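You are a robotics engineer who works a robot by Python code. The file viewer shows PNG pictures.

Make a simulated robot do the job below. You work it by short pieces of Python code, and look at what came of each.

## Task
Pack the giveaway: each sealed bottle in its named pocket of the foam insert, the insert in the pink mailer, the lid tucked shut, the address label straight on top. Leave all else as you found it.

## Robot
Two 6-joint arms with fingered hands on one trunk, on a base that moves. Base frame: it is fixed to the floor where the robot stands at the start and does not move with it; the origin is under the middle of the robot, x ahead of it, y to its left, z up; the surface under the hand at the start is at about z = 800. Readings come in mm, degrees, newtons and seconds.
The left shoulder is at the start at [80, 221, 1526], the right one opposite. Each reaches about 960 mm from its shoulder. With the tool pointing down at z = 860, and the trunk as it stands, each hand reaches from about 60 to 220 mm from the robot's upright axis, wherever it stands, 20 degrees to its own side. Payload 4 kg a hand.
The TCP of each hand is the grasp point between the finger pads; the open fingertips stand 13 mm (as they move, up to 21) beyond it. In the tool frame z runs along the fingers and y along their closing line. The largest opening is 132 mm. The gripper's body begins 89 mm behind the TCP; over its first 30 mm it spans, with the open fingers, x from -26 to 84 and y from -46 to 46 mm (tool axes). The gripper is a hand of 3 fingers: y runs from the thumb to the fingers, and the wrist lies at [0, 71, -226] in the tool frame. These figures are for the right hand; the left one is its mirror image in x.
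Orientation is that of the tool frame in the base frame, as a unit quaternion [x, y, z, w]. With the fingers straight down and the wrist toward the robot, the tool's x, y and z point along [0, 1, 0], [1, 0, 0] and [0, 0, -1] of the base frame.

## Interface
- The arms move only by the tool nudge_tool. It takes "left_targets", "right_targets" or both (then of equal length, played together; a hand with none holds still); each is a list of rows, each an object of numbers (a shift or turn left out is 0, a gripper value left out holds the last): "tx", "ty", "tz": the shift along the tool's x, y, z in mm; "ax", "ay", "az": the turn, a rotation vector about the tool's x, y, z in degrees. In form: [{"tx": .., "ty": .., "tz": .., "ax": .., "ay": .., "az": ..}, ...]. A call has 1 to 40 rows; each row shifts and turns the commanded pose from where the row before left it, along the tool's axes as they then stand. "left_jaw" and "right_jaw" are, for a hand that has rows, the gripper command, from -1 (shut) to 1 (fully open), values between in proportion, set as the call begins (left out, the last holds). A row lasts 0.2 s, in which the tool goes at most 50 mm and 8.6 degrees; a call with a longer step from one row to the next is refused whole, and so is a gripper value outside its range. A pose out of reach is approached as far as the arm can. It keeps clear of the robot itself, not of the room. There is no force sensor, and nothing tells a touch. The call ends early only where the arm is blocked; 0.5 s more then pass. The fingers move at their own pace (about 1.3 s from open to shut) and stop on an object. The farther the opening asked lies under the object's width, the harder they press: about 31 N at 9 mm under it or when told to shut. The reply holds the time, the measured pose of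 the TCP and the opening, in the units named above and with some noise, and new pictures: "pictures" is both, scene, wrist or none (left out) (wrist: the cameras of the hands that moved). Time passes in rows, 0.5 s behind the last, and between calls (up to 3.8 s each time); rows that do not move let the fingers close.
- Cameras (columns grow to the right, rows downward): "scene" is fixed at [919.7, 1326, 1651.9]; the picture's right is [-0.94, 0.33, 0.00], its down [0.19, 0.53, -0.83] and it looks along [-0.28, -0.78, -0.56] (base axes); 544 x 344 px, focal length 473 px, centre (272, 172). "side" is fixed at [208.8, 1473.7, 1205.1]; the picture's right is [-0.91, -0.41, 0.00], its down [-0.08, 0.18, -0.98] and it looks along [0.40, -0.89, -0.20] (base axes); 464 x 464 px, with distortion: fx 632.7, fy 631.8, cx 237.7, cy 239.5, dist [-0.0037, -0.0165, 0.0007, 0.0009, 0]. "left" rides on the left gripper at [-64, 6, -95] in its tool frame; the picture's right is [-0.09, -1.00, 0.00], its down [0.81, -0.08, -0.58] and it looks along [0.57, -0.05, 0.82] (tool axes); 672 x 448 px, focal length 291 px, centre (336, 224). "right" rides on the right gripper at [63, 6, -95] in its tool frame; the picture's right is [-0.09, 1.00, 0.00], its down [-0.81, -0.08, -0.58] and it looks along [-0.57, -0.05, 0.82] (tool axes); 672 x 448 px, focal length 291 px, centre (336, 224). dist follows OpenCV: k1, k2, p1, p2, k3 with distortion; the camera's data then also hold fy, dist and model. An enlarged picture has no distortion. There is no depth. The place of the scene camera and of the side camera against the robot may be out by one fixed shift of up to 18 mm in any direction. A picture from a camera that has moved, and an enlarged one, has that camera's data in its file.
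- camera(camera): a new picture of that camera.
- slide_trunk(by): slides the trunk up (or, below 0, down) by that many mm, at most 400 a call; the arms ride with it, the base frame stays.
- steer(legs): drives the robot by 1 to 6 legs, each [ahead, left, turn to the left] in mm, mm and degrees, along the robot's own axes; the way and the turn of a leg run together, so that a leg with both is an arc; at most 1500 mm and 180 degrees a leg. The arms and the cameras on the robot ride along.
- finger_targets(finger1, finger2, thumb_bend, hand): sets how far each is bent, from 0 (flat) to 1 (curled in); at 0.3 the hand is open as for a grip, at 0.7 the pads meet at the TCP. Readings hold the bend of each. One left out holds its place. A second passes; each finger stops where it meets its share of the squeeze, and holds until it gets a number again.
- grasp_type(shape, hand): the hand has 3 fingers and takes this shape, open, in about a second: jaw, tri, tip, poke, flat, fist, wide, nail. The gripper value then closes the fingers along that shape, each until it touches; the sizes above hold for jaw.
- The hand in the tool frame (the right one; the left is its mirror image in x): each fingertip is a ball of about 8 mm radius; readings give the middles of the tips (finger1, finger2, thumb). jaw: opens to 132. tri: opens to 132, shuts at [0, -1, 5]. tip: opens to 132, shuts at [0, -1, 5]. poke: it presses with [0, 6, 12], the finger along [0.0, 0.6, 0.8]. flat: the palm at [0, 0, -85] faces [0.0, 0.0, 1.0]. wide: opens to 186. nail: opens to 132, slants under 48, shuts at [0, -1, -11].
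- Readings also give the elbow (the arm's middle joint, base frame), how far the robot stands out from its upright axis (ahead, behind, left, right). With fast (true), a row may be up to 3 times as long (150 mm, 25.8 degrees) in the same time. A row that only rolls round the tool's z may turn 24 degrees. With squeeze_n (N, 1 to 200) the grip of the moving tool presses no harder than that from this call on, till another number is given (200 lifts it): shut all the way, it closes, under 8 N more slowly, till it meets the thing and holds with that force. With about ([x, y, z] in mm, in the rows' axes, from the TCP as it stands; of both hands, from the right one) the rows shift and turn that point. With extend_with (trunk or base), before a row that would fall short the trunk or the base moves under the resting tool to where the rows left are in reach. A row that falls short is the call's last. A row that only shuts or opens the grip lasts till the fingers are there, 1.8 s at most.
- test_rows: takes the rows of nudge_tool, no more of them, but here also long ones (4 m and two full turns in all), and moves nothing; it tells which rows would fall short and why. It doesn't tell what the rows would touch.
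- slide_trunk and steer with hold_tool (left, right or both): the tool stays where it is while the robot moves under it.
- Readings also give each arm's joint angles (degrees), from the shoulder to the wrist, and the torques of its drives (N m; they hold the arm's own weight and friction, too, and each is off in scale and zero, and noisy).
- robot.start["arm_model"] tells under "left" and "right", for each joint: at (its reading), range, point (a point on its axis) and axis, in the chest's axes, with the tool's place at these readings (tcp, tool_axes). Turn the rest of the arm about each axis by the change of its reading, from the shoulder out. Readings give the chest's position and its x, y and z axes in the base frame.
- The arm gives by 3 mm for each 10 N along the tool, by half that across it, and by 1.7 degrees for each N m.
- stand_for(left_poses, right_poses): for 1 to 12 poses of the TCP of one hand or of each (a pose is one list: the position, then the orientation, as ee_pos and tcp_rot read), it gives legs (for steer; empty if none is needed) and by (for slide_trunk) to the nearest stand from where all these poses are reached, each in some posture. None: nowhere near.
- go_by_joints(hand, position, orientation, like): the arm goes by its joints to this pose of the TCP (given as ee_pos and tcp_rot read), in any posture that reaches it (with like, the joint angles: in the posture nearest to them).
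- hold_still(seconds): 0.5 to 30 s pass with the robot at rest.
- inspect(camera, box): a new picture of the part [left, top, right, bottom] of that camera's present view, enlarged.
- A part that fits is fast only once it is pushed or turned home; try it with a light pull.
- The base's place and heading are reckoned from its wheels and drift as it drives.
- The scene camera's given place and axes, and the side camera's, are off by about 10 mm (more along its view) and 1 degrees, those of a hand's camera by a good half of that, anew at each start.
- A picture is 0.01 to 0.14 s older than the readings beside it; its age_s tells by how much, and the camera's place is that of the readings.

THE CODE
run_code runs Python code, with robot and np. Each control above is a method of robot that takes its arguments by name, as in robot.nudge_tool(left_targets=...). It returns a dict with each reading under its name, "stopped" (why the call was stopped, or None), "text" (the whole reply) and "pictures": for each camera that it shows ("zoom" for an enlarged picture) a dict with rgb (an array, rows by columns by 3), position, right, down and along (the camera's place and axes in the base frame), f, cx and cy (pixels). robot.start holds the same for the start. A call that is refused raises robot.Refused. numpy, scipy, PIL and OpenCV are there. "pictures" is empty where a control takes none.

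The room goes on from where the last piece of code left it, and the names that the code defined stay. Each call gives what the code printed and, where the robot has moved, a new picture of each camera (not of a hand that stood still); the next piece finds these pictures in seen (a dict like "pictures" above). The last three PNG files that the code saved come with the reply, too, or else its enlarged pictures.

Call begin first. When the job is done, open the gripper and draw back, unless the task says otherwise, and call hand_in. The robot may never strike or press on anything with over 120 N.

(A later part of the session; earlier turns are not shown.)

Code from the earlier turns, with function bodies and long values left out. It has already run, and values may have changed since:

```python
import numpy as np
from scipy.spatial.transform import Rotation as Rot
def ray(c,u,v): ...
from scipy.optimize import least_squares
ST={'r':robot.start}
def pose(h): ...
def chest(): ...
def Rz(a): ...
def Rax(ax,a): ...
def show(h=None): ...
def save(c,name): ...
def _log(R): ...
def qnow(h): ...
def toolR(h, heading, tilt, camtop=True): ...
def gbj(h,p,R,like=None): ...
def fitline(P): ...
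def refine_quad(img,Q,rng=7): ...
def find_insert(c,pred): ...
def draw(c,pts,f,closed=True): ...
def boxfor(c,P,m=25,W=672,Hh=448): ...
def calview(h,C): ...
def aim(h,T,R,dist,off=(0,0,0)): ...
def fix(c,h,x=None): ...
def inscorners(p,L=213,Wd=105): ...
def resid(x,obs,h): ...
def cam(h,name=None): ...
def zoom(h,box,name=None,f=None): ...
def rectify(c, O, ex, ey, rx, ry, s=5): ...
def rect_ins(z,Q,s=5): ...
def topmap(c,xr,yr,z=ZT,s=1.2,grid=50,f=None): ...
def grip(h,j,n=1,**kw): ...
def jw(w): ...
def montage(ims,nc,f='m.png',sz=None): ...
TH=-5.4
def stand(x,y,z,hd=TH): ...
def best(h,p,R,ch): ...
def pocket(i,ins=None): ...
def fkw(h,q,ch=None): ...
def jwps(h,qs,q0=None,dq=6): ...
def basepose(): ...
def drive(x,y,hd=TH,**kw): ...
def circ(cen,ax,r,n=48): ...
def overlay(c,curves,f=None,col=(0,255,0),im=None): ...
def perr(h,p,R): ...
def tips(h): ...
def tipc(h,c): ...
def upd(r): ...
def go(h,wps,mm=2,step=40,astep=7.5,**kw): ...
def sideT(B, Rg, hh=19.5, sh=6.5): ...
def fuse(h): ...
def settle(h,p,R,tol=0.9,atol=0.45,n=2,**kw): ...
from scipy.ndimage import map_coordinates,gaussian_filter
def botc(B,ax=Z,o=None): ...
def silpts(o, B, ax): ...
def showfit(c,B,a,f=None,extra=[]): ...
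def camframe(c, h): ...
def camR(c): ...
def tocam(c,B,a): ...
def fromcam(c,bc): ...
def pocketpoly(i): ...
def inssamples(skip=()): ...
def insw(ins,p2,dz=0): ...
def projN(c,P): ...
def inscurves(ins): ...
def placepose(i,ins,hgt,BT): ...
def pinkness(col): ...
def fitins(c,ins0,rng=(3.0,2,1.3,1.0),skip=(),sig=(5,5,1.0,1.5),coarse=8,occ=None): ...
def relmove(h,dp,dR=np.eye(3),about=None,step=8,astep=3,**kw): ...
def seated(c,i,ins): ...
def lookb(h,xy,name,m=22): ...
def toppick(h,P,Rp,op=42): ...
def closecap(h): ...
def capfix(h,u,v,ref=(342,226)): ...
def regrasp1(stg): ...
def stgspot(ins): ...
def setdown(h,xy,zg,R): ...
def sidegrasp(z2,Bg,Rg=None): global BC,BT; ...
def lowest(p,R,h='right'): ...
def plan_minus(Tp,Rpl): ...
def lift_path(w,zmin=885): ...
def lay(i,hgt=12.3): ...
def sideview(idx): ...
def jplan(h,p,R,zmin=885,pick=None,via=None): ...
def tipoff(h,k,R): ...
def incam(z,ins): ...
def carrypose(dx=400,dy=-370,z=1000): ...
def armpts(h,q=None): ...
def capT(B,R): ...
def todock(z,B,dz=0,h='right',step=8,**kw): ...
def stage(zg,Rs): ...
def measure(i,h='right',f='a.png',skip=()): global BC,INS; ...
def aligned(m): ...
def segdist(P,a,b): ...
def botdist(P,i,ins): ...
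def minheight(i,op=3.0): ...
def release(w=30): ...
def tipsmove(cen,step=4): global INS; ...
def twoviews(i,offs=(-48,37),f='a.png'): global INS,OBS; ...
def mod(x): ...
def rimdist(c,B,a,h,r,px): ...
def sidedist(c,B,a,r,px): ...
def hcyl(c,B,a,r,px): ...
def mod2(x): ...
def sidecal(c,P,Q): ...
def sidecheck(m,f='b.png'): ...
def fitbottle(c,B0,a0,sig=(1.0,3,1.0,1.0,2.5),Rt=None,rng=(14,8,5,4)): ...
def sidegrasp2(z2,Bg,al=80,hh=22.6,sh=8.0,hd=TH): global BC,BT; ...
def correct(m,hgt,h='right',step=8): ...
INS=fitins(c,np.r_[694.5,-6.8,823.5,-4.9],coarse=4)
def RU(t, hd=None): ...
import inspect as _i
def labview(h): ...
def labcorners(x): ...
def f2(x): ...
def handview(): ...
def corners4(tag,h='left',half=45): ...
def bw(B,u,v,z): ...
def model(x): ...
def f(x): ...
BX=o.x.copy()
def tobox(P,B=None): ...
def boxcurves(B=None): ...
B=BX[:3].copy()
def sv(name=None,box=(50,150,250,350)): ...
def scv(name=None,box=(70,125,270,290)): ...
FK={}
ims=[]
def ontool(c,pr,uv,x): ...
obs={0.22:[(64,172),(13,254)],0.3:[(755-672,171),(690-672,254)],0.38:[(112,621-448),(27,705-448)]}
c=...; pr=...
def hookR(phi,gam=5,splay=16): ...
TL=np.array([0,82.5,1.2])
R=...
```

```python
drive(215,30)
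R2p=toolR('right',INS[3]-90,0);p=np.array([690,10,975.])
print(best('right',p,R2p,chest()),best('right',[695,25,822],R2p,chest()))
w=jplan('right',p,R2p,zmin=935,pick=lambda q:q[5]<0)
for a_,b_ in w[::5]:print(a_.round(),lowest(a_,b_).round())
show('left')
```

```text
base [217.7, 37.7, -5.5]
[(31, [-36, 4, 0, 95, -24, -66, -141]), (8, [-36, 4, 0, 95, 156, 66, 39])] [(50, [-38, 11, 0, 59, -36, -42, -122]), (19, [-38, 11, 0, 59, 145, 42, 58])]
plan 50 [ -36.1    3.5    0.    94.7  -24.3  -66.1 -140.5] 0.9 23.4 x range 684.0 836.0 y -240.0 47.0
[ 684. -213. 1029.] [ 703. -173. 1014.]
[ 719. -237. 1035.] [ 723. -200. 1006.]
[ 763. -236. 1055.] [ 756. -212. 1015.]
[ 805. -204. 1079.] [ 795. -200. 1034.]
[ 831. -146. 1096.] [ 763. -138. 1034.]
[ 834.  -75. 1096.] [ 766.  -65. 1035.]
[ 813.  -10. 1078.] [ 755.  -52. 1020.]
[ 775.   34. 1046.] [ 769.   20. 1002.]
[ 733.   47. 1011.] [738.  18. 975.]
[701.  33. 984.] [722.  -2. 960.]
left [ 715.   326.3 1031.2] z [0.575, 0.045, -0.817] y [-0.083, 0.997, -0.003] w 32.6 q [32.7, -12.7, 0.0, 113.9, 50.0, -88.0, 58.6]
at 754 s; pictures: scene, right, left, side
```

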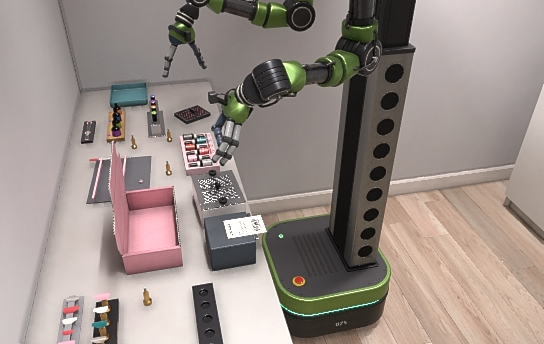

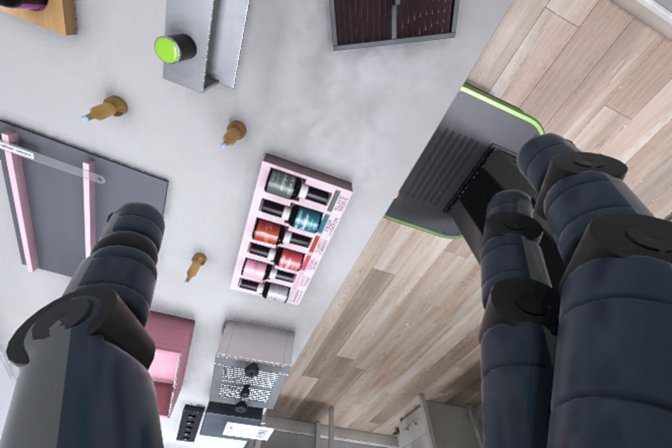

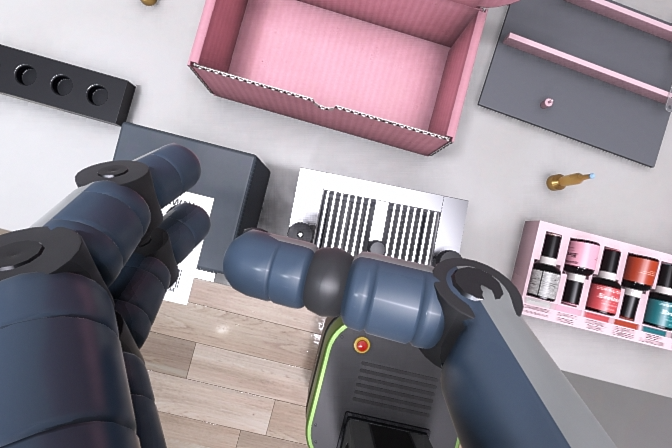

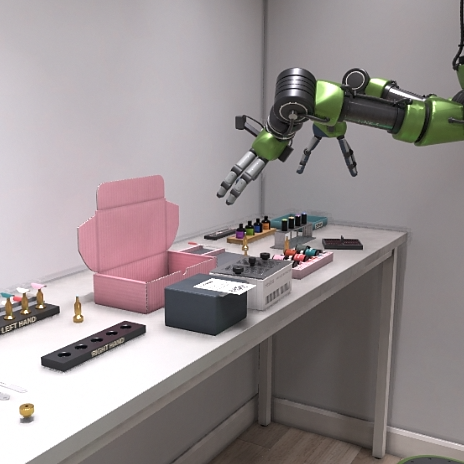

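```python
go('right',w,step=45,astep=8.4,jaw=1.0);show('right')
go('right',[(np.array([700,-10,900.]),R2p)]);upd(robot.hold_still(seconds=0.5))
c=cam('right');z=zoom('right',boxfor(c,inscorners(INS,214,105.5)));INS=fitins(z,INS,coarse=14)
overlay(z,inscurves(INS),'m.png')
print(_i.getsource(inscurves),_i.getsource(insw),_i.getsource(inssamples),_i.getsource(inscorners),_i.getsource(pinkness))
```

```text
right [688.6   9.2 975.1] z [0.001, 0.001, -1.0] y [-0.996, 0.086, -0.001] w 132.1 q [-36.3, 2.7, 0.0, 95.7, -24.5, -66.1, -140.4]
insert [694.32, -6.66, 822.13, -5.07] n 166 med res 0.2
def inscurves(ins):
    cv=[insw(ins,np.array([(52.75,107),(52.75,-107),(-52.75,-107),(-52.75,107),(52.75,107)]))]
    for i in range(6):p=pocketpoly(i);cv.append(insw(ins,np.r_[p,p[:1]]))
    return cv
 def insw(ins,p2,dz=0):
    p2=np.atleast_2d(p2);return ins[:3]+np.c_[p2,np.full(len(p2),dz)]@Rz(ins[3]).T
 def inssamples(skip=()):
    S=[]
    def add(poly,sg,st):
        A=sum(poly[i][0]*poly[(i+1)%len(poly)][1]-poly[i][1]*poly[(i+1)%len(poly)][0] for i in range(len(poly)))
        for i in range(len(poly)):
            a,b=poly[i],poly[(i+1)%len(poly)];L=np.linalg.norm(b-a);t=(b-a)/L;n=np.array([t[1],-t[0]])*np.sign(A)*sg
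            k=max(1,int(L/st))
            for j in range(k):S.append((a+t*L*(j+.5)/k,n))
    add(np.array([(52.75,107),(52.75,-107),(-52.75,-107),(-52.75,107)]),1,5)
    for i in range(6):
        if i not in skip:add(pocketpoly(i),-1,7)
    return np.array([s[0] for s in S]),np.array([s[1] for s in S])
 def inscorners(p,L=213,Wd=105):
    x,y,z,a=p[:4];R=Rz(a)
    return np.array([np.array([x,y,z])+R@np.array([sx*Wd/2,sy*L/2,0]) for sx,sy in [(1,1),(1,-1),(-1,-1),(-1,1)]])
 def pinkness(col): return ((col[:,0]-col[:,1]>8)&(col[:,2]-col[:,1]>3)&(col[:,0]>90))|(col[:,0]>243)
at 768 s; pictures: scene, right, side, m.png
```

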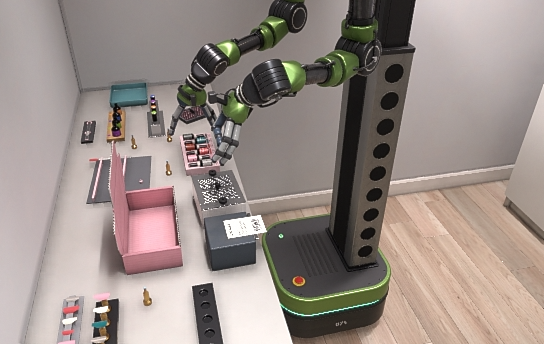

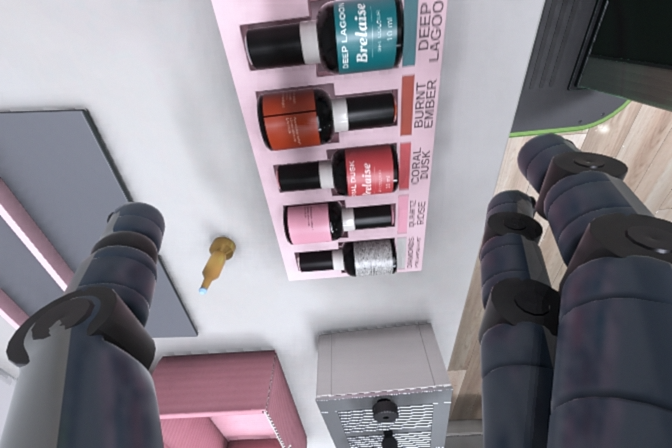

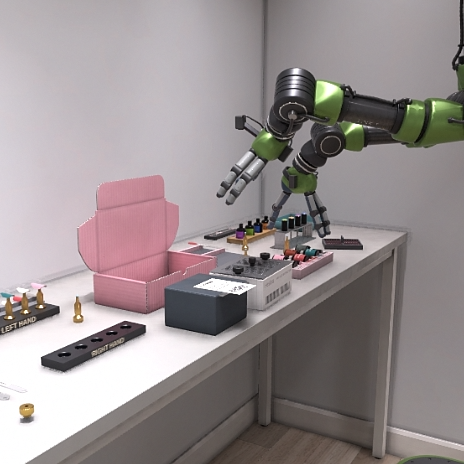

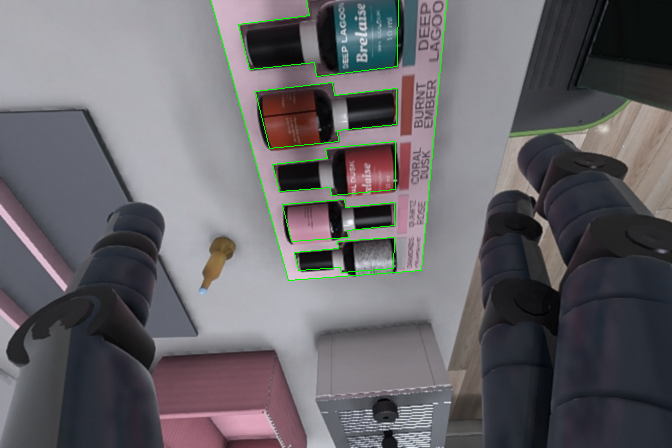

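```python
Rg=toolR('right',INS[3]-90,0);pg=insw(INS,[0.3,32])[0];pg[2]=822.0
go('right',[(pg+[0,0,40],Rg)],jaw=jw(126),step=20)
go('right',[(pg,Rg)],step=8);settle('right',pg,Rg)
print(tips('right').round(1),[ (Rz(-INS[3])@(t-INS[:3])).round(1) for t in tips('right')])
c=cam('right');overlay(c,inscurves(INS)+tipc('right',c),'m.png');save(zoom('side',[260,190,360,290]),'s.png')
```

```text
settled 2.8 0.04
[[626.9  17.4 814.3]
 [628.6  40.3 814.9]
 [770.5  15.9 817.7]] [array([-69.3,  18.1,  -7.8]), array([-69.6,  41. ,  -7.2]), array([73.9, 29.2, -4.4])]
at 772 s; pictures: scene, right, side, m.png, s.png
```

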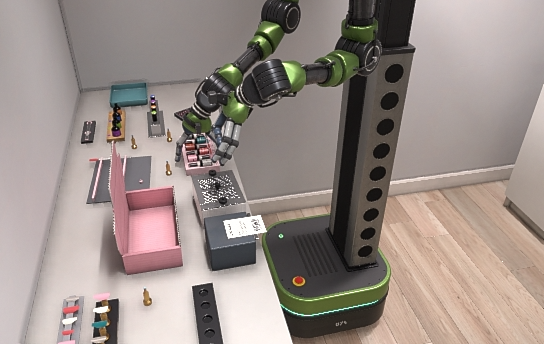

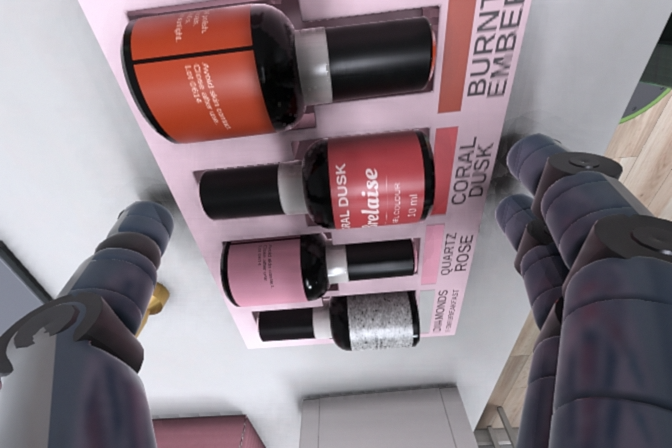

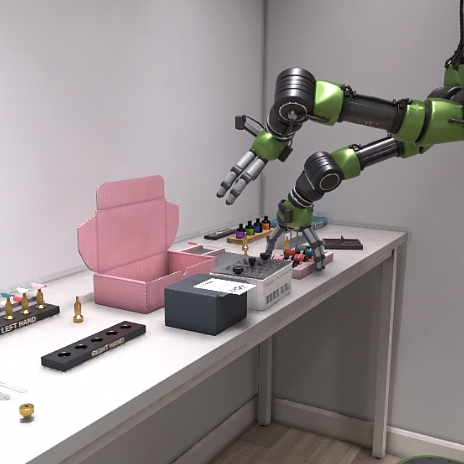

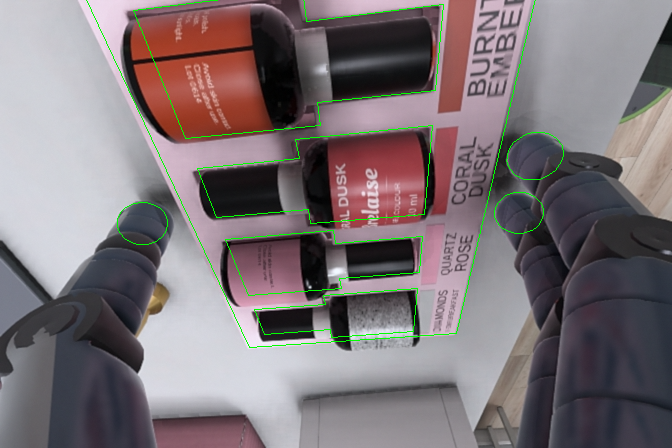

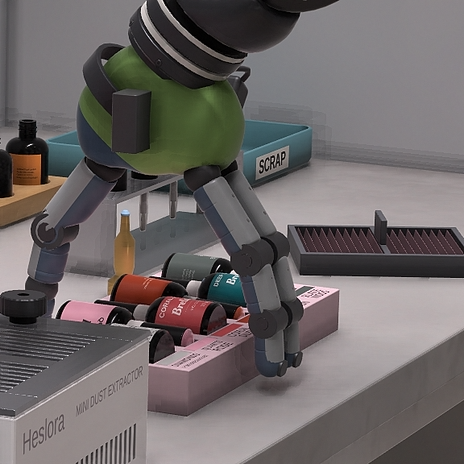

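```python
def insrel(h='right',ins0=None,**kw):
    c=cam(h);x=fitins(c,INS if ins0 is None else ins0,**kw);p,R=camframe(c,h)
    return c,x,p,R
c,x,p,R=insrel(coarse=3);loc=Rz(-x[3])@(p-x[:3]);print('tcp in insert',loc.round(1),ST['r']['right_fingertips'],p,pose('right')[0])
d=Rz(x[3])@(np.array([0.3,32,-1.2])-loc);print(d)
relmove('right',d)
r=grip('right',jw(112));r=grip('right',-1,squeeze_n=22)
print(r['right_grip_width'],r['right_fingertips'],r['right_bend'],r['right_joint torques'])
c,x,p,R=insrel(coarse=3);INS=x;print('tcp in insert',(Rz(-x[3])@(p-x[:3])).round(1))
IT0=(R.T@(x[:3]-p),R.T@Rz(x[3]))
relmove('right',np.array([0,0,8.]),step=2);r=upd(robot.hold_still(seconds=1.0));print(r['right_grip_width'],r['right_joint torques'])
c=cam('right');p,R=camframe(c,'right')
def inscv3(T):
    o,Ri=T;return [[o+Ri@q for q in cv] for cv in inscurves(np.zeros(4))]
overlay(c,inscv3((p+R@IT0[0],R@IT0[1])),'m.png');save(zoom('side',[260,190,360,290]),'s.png')
```

```text
insert [695.79, -6.73, 822.74, -4.95] n 125 med res 0.2
tcp in insert [ 0.9 29.4 -1.5] [[11.6, 70.8, 6.9], [-11.3, 71.1, 6.3], [0.4, -72.4, 3.5]] [699.2  22.5 821.2] [698.5  22.7 821.2]
[-0.4  2.6  0.3]
101.0 [[12.9, 58.4, 6.3], [-12.4, 58.8, 6.6], [-0.5, -58.8, 3.5]] [0.4, 0.4, 0.4] [-0.82, 11.46, -0.79, 8.47, -0.23, 0.44, 0.29]
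insert [694.77, -5.67, 823.58, -4.97] n 116 med res 0.22
tcp in insert [ 0.6 32.1 -0.9]
101.1 [-0.82, 14.42, -0.45, 9.57, -0.66, 0.57, 0.08]
at 778 s; pictures: scene, right, side, m.png, s.png
```

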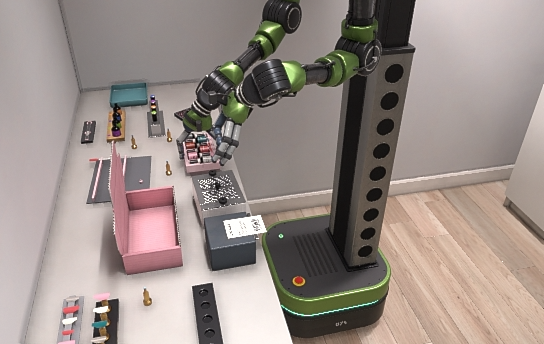

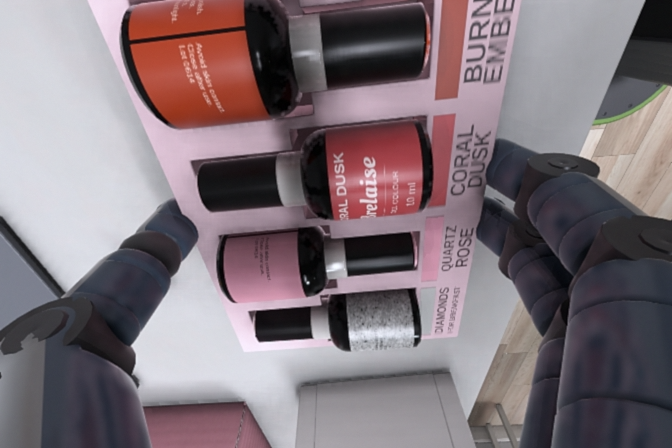

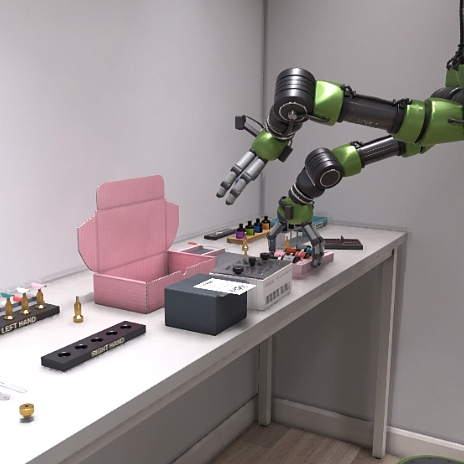

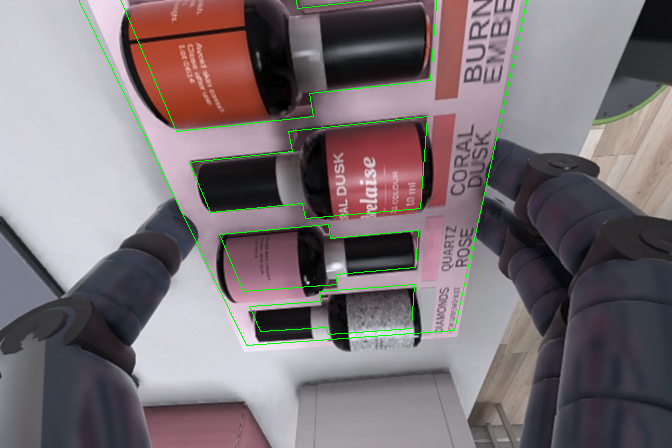

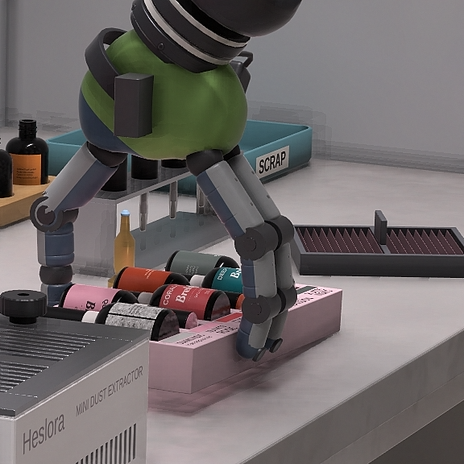

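```python
def fit6(c,T0,rng=(4,3,2,1.3,1.0),sig=(4,4,4,3,3,3),verbose=True,mask=None):
    im=gaussian_filter(np.asarray(c['rgb'],float),(0.7,0.7,0));P2,N2=inssamples(());o0,R0=T0
    if mask is not None:m=mask(P2);P2,N2=P2[m],N2[m]
    def TT(x):return o0+R0@x[:3],R0@Rot.from_rotvec(np.radians(x[3:])).as_matrix()
    def W(x,p2):o,R=TT(x);return o+np.c_[p2,np.zeros(len(p2))]@R.T
    def samp(P):
        xy=projN(c,P);return np.stack([map_coordinates(im[...,k],[xy[:,1],xy[:,0]],order=1,mode='constant') for k in range(3)],1),xy
    x=np.zeros(6)
    for R_ in rng:
        ds=np.arange(-R_,R_+.01,.1);pr=np.array([samp(W(x,P2+N2*d))[0] for d in ds])
        g=-np.gradient(pr[...,0],axis=0)*10;j=g.argmax(0);gm=g.max(0);off=ds[j]
        a,xy=samp(W(x,P2+N2*(off-1.2)[:,None]));b,_=samp(W(x,P2+N2*(off+1.0)[:,None]))
        ok=pinkness(a)&(gm>8)&(j>0)&(j<len(ds)-1)&(b[:,0]>0)&((W(x,P2)-c['position'])@c['along']>20)
        tg=projN(c,W(x,P2+N2*off[:,None]))[ok];p2,n2=P2[ok],N2[ok];t2=np.c_[-n2[:,1],n2[:,0]]
        tt=projN(c,W(x,p2+t2))-projN(c,W(x,p2));nn=np.c_[-tt[:,1],tt[:,0]];nn/=np.linalg.norm(nn,axis=1)[:,None]
        scl=np.abs(((projN(c,W(x,p2+n2))-projN(c,W(x,p2)))*nn).sum(1))
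        f=lambda y:np.r_[((projN(c,W(y,p2))-tg)*nn).sum(1)/scl/.3,y/np.array(sig)]
        o=least_squares(f,x,loss='cauchy',f_scale=1.0);x=o.x
    if verbose:print('fit6 d',x.round(2),'n',ok.sum(),'med',round(np.median(np.abs(o.fun[:-6]))*.3,2))
    return TT(x)
def inhand(IT,f='m.png',**kw):
    c=cam('right');p,R=camframe(c,'right');T=fit6(c,(p+R@IT[0],R@IT[1]),**kw)
    if f:overlay(c,inscv3(T),f)
    IT2=(R.T@(T[0]-p),R.T@T[1]);print('tcp in insert',(T[1].T@(p-T[0])).round(1),'rot vs grip',np.degrees(Rot.from_matrix(IT0[1].T@IT2[1]).as_rotvec()).round(2))
    print('bottom corners z',[round((T[0]+T[1]@[a*52.75,b*107,-23.5])[2],1) for a,b in((1,1),(-1,1),(1,-1),(-1,-1))])
    return IT2,T,c
IT,T,c=inhand(IT0);print(ST['r']['right_fingertips'])
```

```text
fit6 d [-0.1 -0.3 -1.5  2.7 -0.4 -0.1] n 118 med 0.12
tcp in insert [ 0.6 32.4 -0.9] rot vs grip [ 2.7 -0.4 -0.1]
bottom corners z [np.float64(811.0), np.float64(810.2), np.float64(800.1), np.float64(799.3)]
[[12.9, 58.4, 6.3], [-12.6, 57.7, 4.5], [-0.5, -58.8, 3.5]]
at 778 s; pictures: m.png
```

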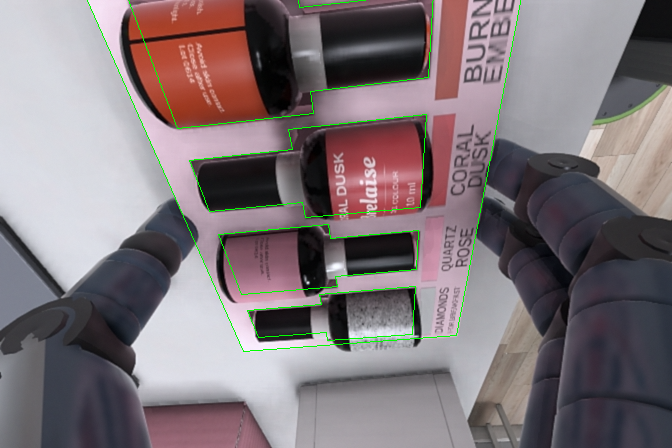

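```python
for k in range(2):
    relmove('right',np.array([0,0,6.]),step=2);r=upd(robot.hold_still(seconds=1.0));print(r['right_grip_width'],r['right_fingertips'],r['right_joint torques'])
    IT,T,c=inhand(IT)
save(zoom('side',[260,190,360,290]),'s.png')
```

```text
101.1 [[12.9, 58.4, 6.3], [-12.6, 57.7, 4.5], [-0.5, -58.8, 3.5]] [-1.8, 13.42, -0.59, 10.72, -0.66, 0.64, 0.06]
fit6 d [-0.1 -0.1 -0.4  0.5  0.3 -0. ] n 114 med 0.12
tcp in insert [ 0.7 32.5 -0.8] rot vs grip [ 3.2 -0.2 -0.1]
bottom corners z [np.float64(818.1), np.float64(817.5), np.float64(805.3), np.float64(804.7)]
101.1 [[12.9, 58.4, 6.3], [-12.6, 57.7, 4.5], [-0.5, -58.8, 3.5]] [-0.91, 13.14, -0.31, 10.03, -0.67, 0.67, 0.15]
fit6 d [ 0.1  0.3 -0.   0.2 -0.1  0.2] n 114 med 0.11
tcp in insert [ 0.7 32.2 -0.9] rot vs grip [ 3.4 -0.3  0.1]
bottom corners z [np.float64(824.7), np.float64(824.2), np.float64(812.5), np.float64(812.0)]
at 782 s; pictures: scene, right, side, m.png, s.png
```

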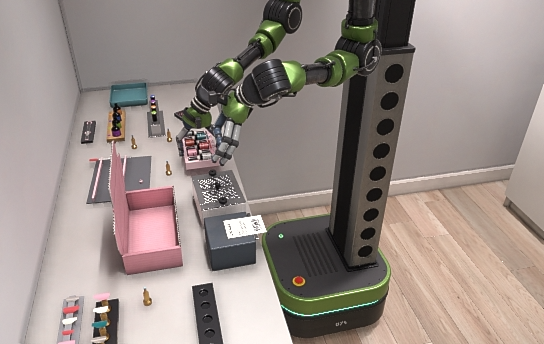

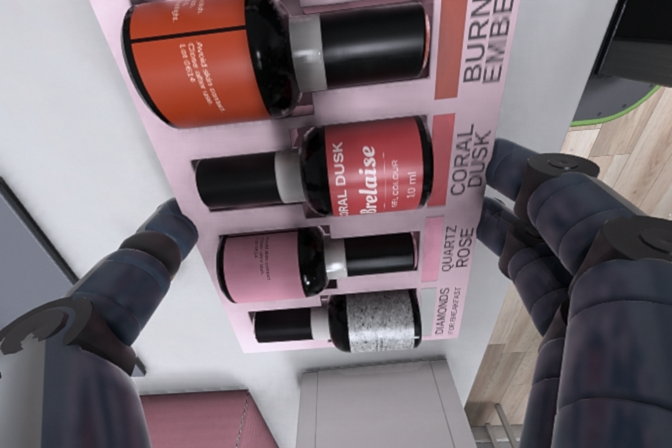

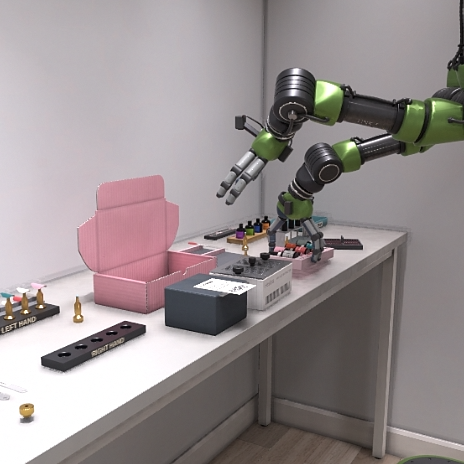

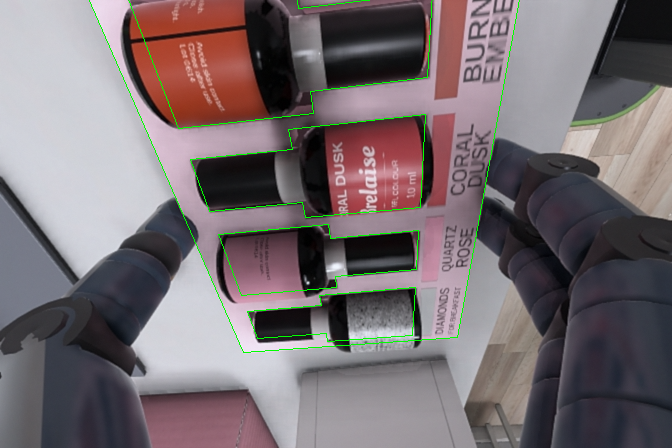

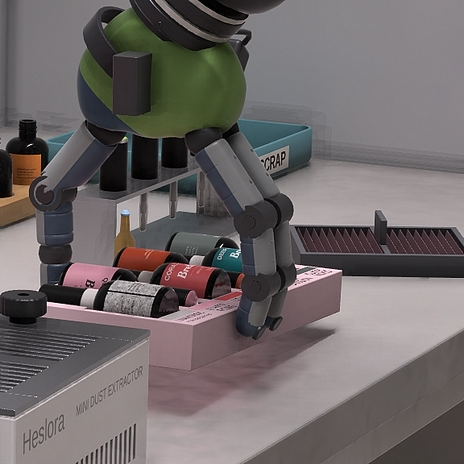

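```python
r=upd(robot.hold_still(seconds=10));IT,T,c=inhand(IT)
low=T[0]+T[1]@[0,-107,-23.5];ax=T[1][:,0]
p,R=pose('right');Pl=(p.copy(),R.copy())
wps=[]
for a_ in np.arange(3,21.1,3):
    dR=Rax(ax,a_);wps.append((low+dR@(p-low),dR@R))
go('right',wps,step=8,astep=3.1);r=upd(robot.hold_still(seconds=3));IT,T,c=inhand(IT);print(r['right_fingertips'],r['right_grip_width'])
save(zoom('side',[250,160,380,290]),'s.png')
```

```text
fit6 d [-0.1 -0.   0.2 -0.2  0.  -0. ] n 109 med 0.11
tcp in insert [ 0.8 32.2 -1. ] rot vs grip [ 3.2 -0.3  0.1]
bottom corners z [np.float64(824.5), np.float64(824.0), np.float64(813.0), np.float64(812.5)]
fit6 d [ 0.1 -0.2  0.5 -0.3 -0.2 -0.3] n 92 med 0.13
tcp in insert [ 0.5 32.5 -1.3] rot vs grip [ 3.  -0.5 -0.3]
bottom corners z [np.float64(901.3), np.float64(901.0), np.float64(814.3), np.float64(814.0)]
[[12.2, 57.6, 4.9], [-12.6, 57.7, 4.5], [-0.6, -57.9, 3.1]] 100.7
at 797 s; pictures: scene, right, side, m.png, s.png
```

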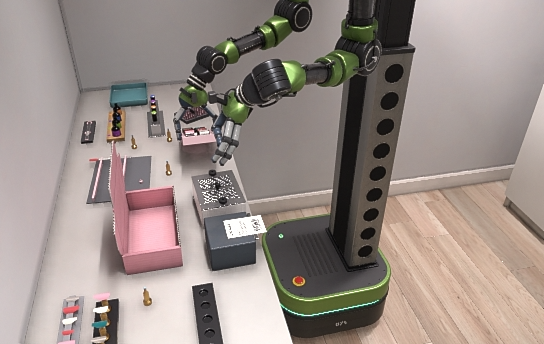

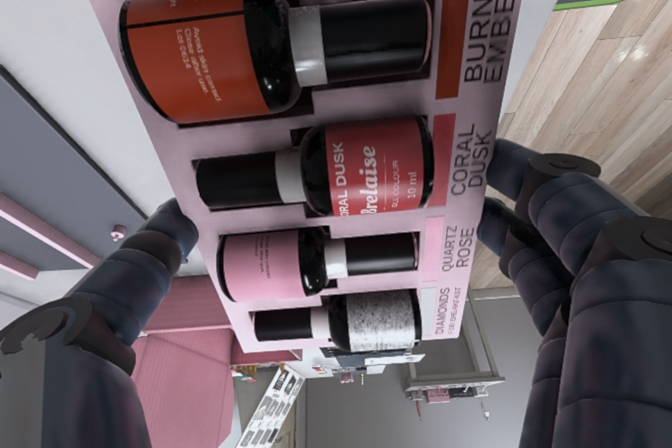

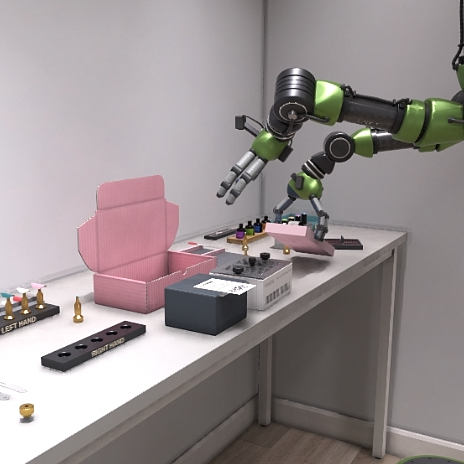

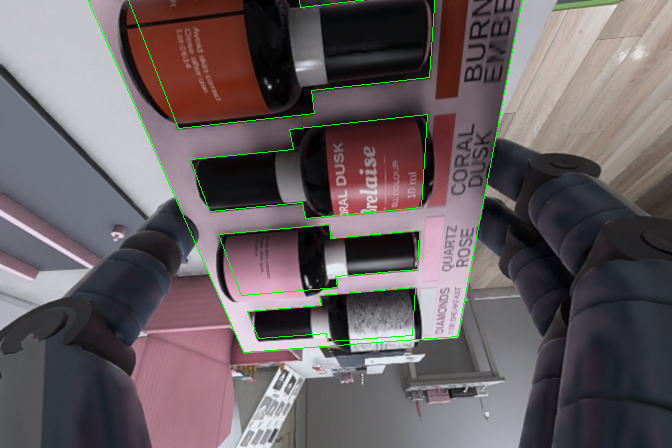

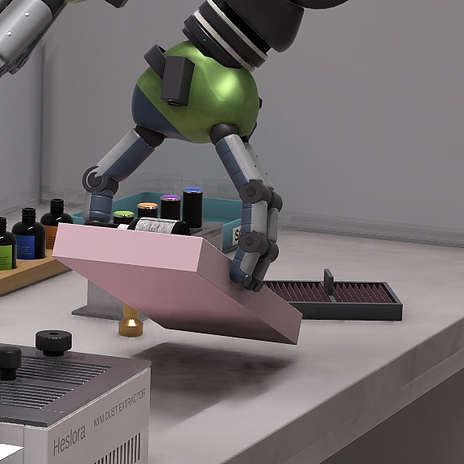

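```python
def tool_for(IT,o,Ri):
    R=Ri@IT[1].T;return np.array(o,float)-R@IT[0],R
p,R=pose('right')
go('right',[(p+[0,0,25],R)],step=8)
p1,R1_=tool_for(IT,[650,20,950],Rz(TH))
go('right',[(p1,R1_)],step=10,astep=2.5);IT,T,c=inhand(IT,f=None)
drive(400,385)
r=upd(robot.hold_still(seconds=1));IT,T,c=inhand(IT,f=None);show('right');show('left')
```

```text
fit6 d [-0.3 -0.  -1.1  1.3  0.4  0.2] n 116 med 0.1
tcp in insert [ 1.  32.5 -1. ] rot vs grip [ 4.2 -0.  -0. ]
bottom corners z [np.float64(928.1), np.float64(928.5), np.float64(923.5), np.float64(924.0)]
base [391.1, 384.7, -5.6]
fit6 d [-0.5 -0.2 -0.4  0.9 -0.1  0. ] n 118 med 0.11
tcp in insert [ 1.4 32.6 -1.1] rot vs grip [ 5.2 -0.1  0. ]
bottom corners z [np.float64(930.7), np.float64(931.2), np.float64(922.0), np.float64(922.5)]
right [828.5 394.5 950.1] z [-0.015, -0.049, -0.999] y [-0.994, 0.105, 0.01] w 99.4 q [-45.6, 3.6, 0.0, 90.6, -31.2, -68.9, -130.6]
left [ 896.9  665.6 1031.2] z [0.574, 0.041, -0.818] y [-0.075, 0.997, -0.003] w 32.6 q [32.7, -12.7, 0.0, 113.9, 50.0, -88.0, 58.6]
at 805 s; pictures: scene, right, left, side
```

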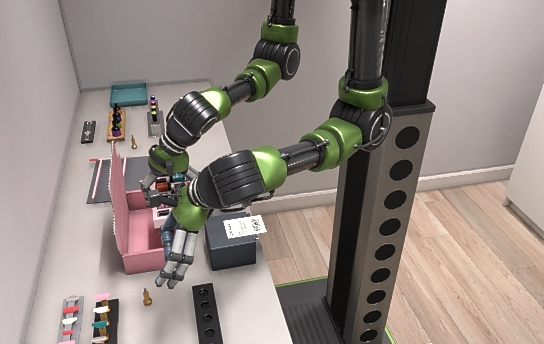

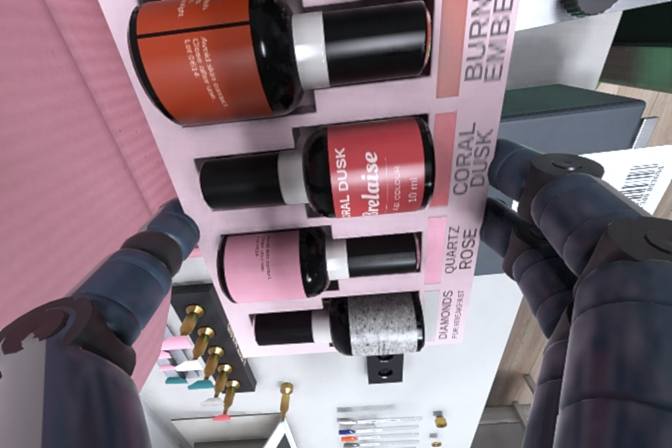

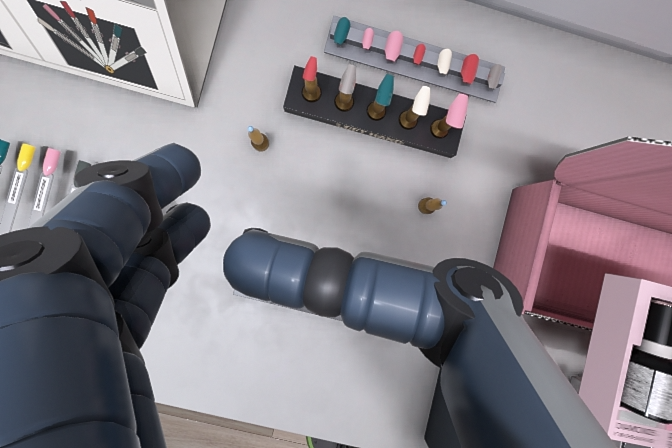

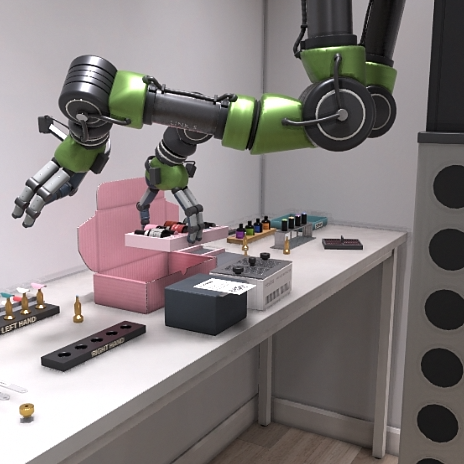

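```python
print(ST['r']['right_fingertips'],ST['r']['right_bend'])
for k in range(1): r=upd(robot.finger_targets(finger1=0.3,finger2=0.3,thumb_bend=1.0,hand='left'))
print(r['left_fingertips'])
TL=np.array([0,74,4.9])
def hookR(lean,gam=5,Bq=None):
    Bq=B if Bq is None else Bq
    return Rz(Bq[2])@Rax([1,0,0],-lean)@Rax([0,1,0],-gam)@toolR('left',0,0)
R=hookR(35,25);p=bw(B,-40,230,930)-R@TL;print(p,lowest(p,R,'left'),best('left',p,R,chest()))
go('left',[(p,R)],step=30,astep=6);r=upd(robot.hold_still(seconds=0.5))
c=cam('left');overlay(c,boxcurves(B),'m.png');IT,T,c2=inhand(IT,f=None)
```

```text
[[11.7, 58.9, 4.5], [-11.7, 60.0, 4.4], [-0.6, -57.9, 3.1]] [0.39, 0.39, 0.4]
[[-12.4, 74.1, 5.2], [12.4, 74.0, 4.5], [-0.5, 27.6, -26.2]]
[867.9 516.2 976.1] [849.7 533.3 936.7] [(20, [26, -8, 0, 91, 78, -95, 61]), (20, [26, -8, 0, 91, -102, 95, -119])]
fit6 d [-0.1 -0.1 -0.  -0.4  0.   0. ] n 114 med 0.11
tcp in insert [ 1.5 32.7 -0.9] rot vs grip [ 4.8 -0.1  0. ]
bottom corners z [np.float64(929.7), np.float64(930.2), np.float64(922.6), np.float64(923.1)]
at 809 s; pictures: scene, left, side, m.png
```

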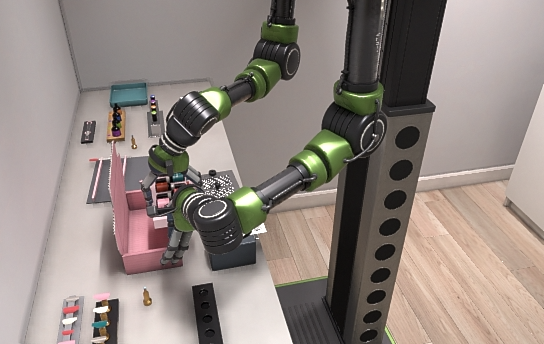

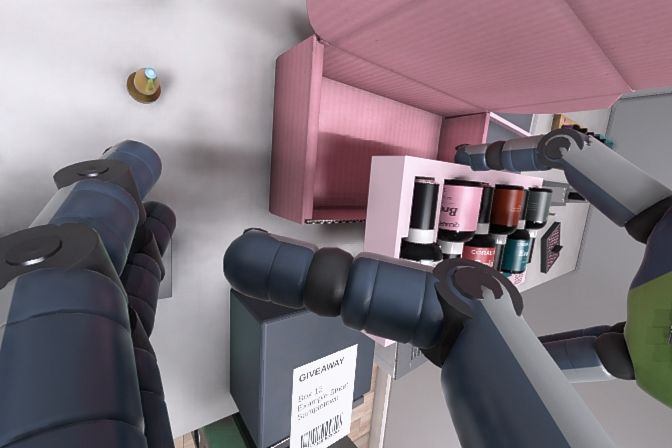

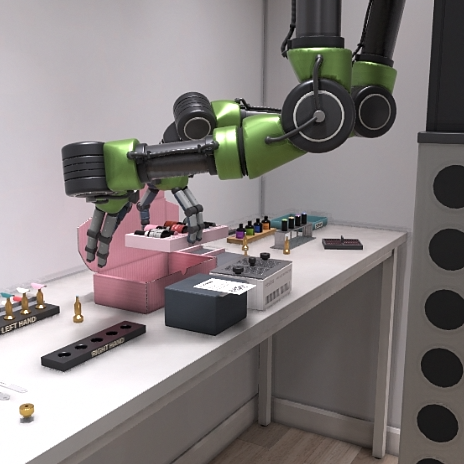

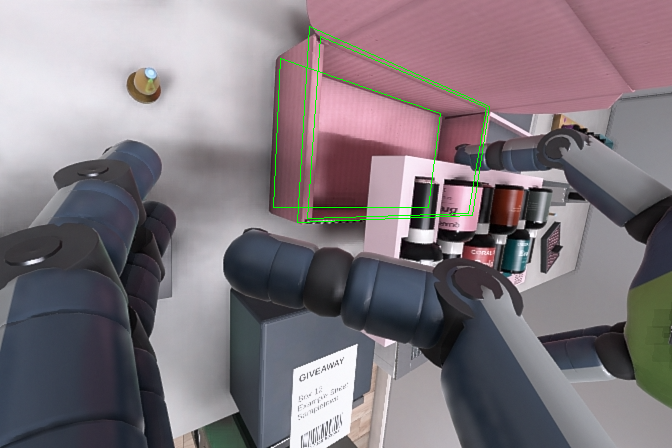

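```python
zr,Lo,Wo,Li,zf=BX[3:8];Wi=Wo-5.2
def boxsegs(names):
    S=dict(Lbot=((-Wo/2,Lo/2,800.8),(Wo/2,Lo/2,800.8)),Rbot=((-Wo/2,-Lo/2,800.8),(Wo/2,-Lo/2,800.8)),Fbot=((-Wo/2,-Lo/2,800.8),(-Wo/2,Lo/2,800.8)),
      Lout=((-Wo/2,Lo/2,zr-.4),(Wo/2,Lo/2,zr-.4)),Rout=((-Wo/2,-Lo/2,zr-.4),(Wo/2,-Lo/2,zr-.4)),
      Lin=((-Wo/2+4,Li/2,zr-.3),(Wo/2-5,Li/2,zr-.3)),Rin=((-Wo/2+4,-Li/2,zr-.3),(Wo/2-5,-Li/2,zr-.3)),
      Lfl=((-Wi/2,Li/2,zf),(Wi/2,Li/2,zf)),Rfl=((-Wi/2,-Li/2,zf),(Wi/2,-Li/2,zf)),Bfl=((Wi/2,-Li/2,zf),(Wi/2,Li/2,zf)),Ffl=((-Wi/2,-Li/2,zf),(-Wi/2,Li/2,zf)),
      BLv=((Wo/2,Lo/2,801),(Wo/2,Lo/2,zr)),FLv=((-Wo/2,Lo/2,801),(-Wo/2,Lo/2,zr)),BRv=((Wo/2,-Lo/2,801),(Wo/2,-Lo/2,zr)),FRv=((-Wo/2,-Lo/2,801),(-Wo/2,-Lo/2,zr)),
      Fin=((-Wi/2,-Li/2,zr),(-Wi/2,Li/2,zr)))
    out=[]
    for n in names:
        n,t0,t1=(n,0.04,0.96) if isinstance(n,str) else n
        a,b=map(np.array,S[n]);out.append((a+(b-a)*t0,a+(b-a)*t1))
    return out
def fitbox(c,B0,names,rng=(14,8,4,2.5),f='m.png',sig=(5,5,1.5),coarse=0):
    im=gaussian_filter(np.asarray(c['rgb'],float),(1,1,0));sg=boxsegs(names);P=[];D=[]
    for a,b in sg:
        for t in np.linspace(0,1,25):P.append(a+(b-a)*t);D.append((b-a)/np.linalg.norm(b-a))
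    P=np.array(P);D=np.array(D);W=lambda x,P:P@Rz(x[2]).T+[x[0],x[1],0];x=np.array(B0,float);B0=x.copy()
    for R_ in rng:
        q=projN(c,W(x,P));t=projN(c,W(x,P+D))-q;t/=np.linalg.norm(t,axis=1)[:,None];n=np.c_[-t[:,1],t[:,0]]
        ds=np.arange(-R_,R_+.01,.25);xy=q[None]+ds[:,None,None]*n[None]
        pr=np.stack([map_coordinates(im[...,k],[xy[...,1],xy[...,0]],order=1,mode='nearest') for k in range(3)],-1)
        g=np.linalg.norm(np.gradient(pr,axis=0),axis=2)*4;j=g.argmax(0);ok=(g.max(0)>3)&(j>0)&(j<len(ds)-1)&(q[:,0]>2)&(q[:,1]>2)&(q[:,0]<im.shape[1]-3)&(q[:,1]<im.shape[0]-3)
        tg=q+n*ds[j][:,None]
        fn=lambda y:np.r_[(((projN(c,W(y,P))-tg)*n).sum(1))[ok],(y-B0)/np.array(sig)*2]
        o=least_squares(fn,x,loss='cauchy',f_scale=max(1,R_/5));x=o.x
    print('box',x.round(2).tolist(),'n',ok.sum(),'med px',round(np.median(np.abs(o.fun[:-3])),2))
    if f:overlay(c,[W(x,np.array(s)) for s in sg],f)
    return x
z=zoom('left',[230,20,530,220]);save(z,'z.png')
B=fitbox(z,B+[-3,-3,0],['Lbot','BLv','FLv',('Bfl',0.02,0.6),('Rfl',0.6,0.98),('Rout',0.75,0.98),('Fin',.8,.98)])
```

```text
box [888.34, 336.37, -6.36] n 137 med px 0.53
at 809 s; pictures: z.png, m.png
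```

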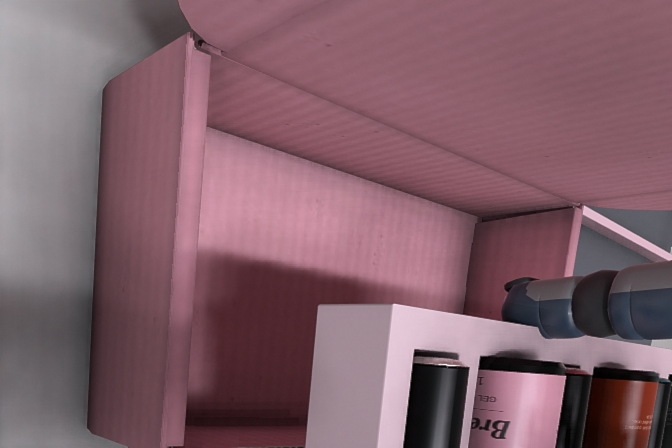

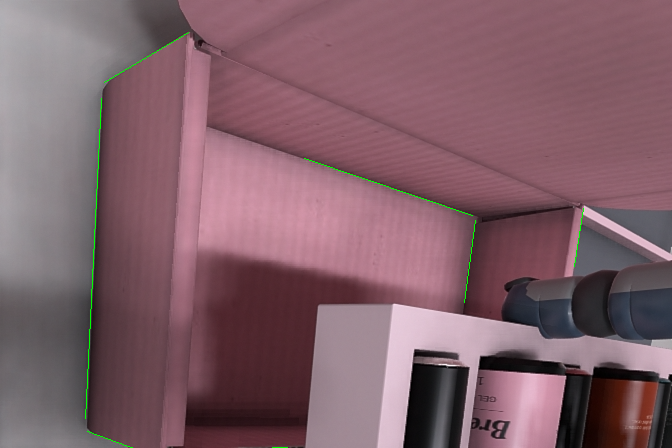

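```python
def ins_target(th,uc,gap,dz,Bq=None):
    Bq=B if Bq is None else Bq
    Ri=Rz(Bq[2])@Rax([1,0,0],th)
    lowb=bw(Bq,uc,-Li/2+gap+23.5*np.sin(np.radians(th)),zf+dz)
    return lowb-Ri@[0,-107,-23.5],Ri
def rep(T,Bq=None):
    o,Ri=T;Bq=B if Bq is None else Bq
    e=Rot.from_matrix(Rz(-Bq[2])@Ri).as_euler('xyz',degrees=True)
    print('tilt,roll,yaw',e.round(2))
    for nm,q in dict(lowbotF=[-52.75,-107,-23.5],lowbotB=[52.75,-107,-23.5],lowtopF=[-52.75,-107,0],hibotF=[-52.75,107,-23.5],hibotB=[52.75,107,-23.5]).items():print('  ',nm,tobox(o+Ri@q,Bq).round(1))
o_,Ri=ins_target(26,-8.5,4,0);p,R=tool_for(IT,o_,Ri)
print([tobox(p+R@np.array(t),B).round(1) for t in ST['r']['right_fingertips']],best('right',p,R,chest())[:1]);rep((o_,Ri))
p1,R1_=tool_for(IT,*ins_target(12,-30,6,105));p2,R2_=tool_for(IT,*ins_target(26,-16,6,72))
go('right',[(p1,R1_),(p2,R2_)],step=9,astep=2.5);r=upd(robot.hold_still(seconds=0.5))
IT,T,c2=inhand(IT,f=None);rep(T)
def box3(T):
    o,Ri=T;q=lambda z:[o+Ri@[a*52.75,b*107,z] for a,b in((1,1),(1,-1),(-1,-1),(-1,1),(1,1))]
    return [q(0),q(-23.5)]
z=zoom('left',[230,20,590,260]);overlay(z,box3(T)+boxcurves(B)[1:]+tipc('right',z),'m.png')
```

```text
[array([-66. ,   1. , 876.8]), array([-67. ,  22.8, 885.4]), array([ 51. ,  12.8, 880.1])] [(26, [-25, 1, 0, 80, -2, -37, -146])]
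tilt,roll,yaw [26.  0.  0.]
   lowbotF [ -61.3 -105.4  803.3]
   lowbotB [  44.2 -105.4  803.3]
   lowtopF [ -61.3 -115.7  824.4]
   hibotF [-61.3  86.9 897.1]
   hibotB [ 44.3  86.9 897.1]
fit6 d [-0.1  0.  -0.2  0.4  0.2 -0.1] n 120 med 0.11
tcp in insert [ 1.5 32.7 -0.9] rot vs grip [ 5.2  0.  -0.1]
bottom corners z [np.float64(967.1), np.float64(967.0), np.float64(871.8), np.float64(871.6)]
tilt,roll,yaw [26.4 -0.1  0.3]
   lowbotF [ -66.6 -105.7  871.6]
   lowbotB [  38.9 -105.2  871.8]
   lowtopF [ -66.5 -116.2  892.7]
   hibotF [-67.7  85.9 967. ]
   hibotB [ 37.8  86.4 967.1]
at 813 s; pictures: scene, right, side, m.png
```

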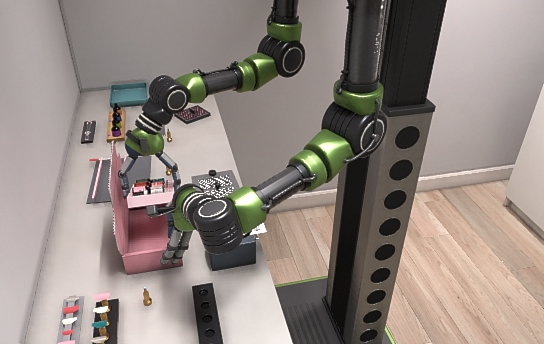

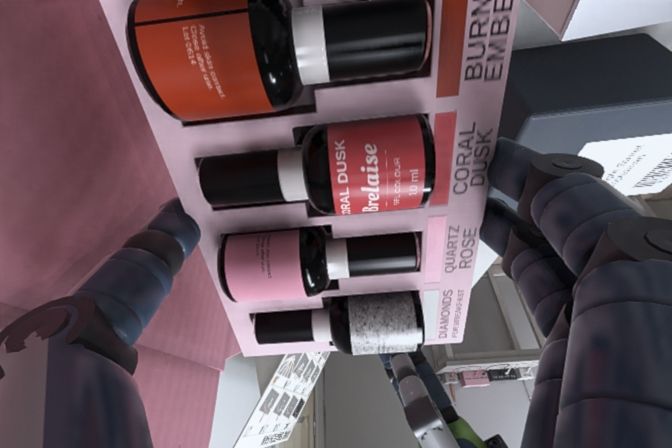

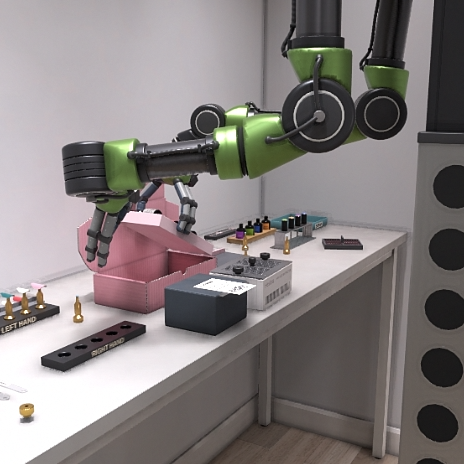

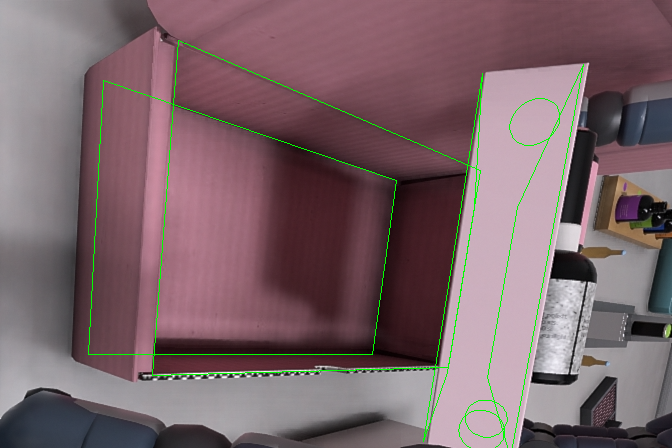

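```python
def goins(th,uc,gap,dz,step=5):
    global IT,T
    p,R=tool_for(IT,*ins_target(th,uc,gap,dz));go('right',[(p,R)],step=step,astep=1.5);upd(robot.hold_still(seconds=0.5))
    IT,T,c2=inhand(IT,f=None,verbose=False);rep(T)
goins(25.5,-8.2,5,68)
goins(25.5,-8.2,5,32)
z=zoom('left',[230,20,590,260]);overlay(z,box3(T)+boxcurves(B)[1:],'m.png');save(zoom('side',[80,190,230,340]),'s.png')
```

```text
tcp in insert [ 1.4 32.6 -0.9] rot vs grip [ 5.3 -0.  -0.2]
bottom corners z [np.float64(963.4), np.float64(964.0), np.float64(870.5), np.float64(871.1)]
tilt,roll,yaw [25.7  0.3 -0.3]
   lowbotF [ -63.  -106.   871.1]
   lowbotB [  42.5 -106.6  870.5]
   lowtopF [ -62.9 -116.2  892.2]
   hibotF [-61.5  86.8 964. ]
   hibotB [ 44.   86.2 963.4]
tcp in insert [ 1.6 32.7 -1. ] rot vs grip [ 5.6 -0.  -0.2]
bottom corners z [np.float64(928.5), np.float64(928.4), np.float64(835.8), np.float64(835.7)]
tilt,roll,yaw [25.7 -0.1  0.2]
   lowbotF [ -60.  -104.4  835.7]
   lowbotB [  45.5 -104.2  835.8]
   lowtopF [ -60.  -114.6  856.9]
   hibotF [-60.7  88.4 928.4]
   hibotB [ 44.8  88.7 928.5]
at 817 s; pictures: scene, right, side, m.png, s.png
```

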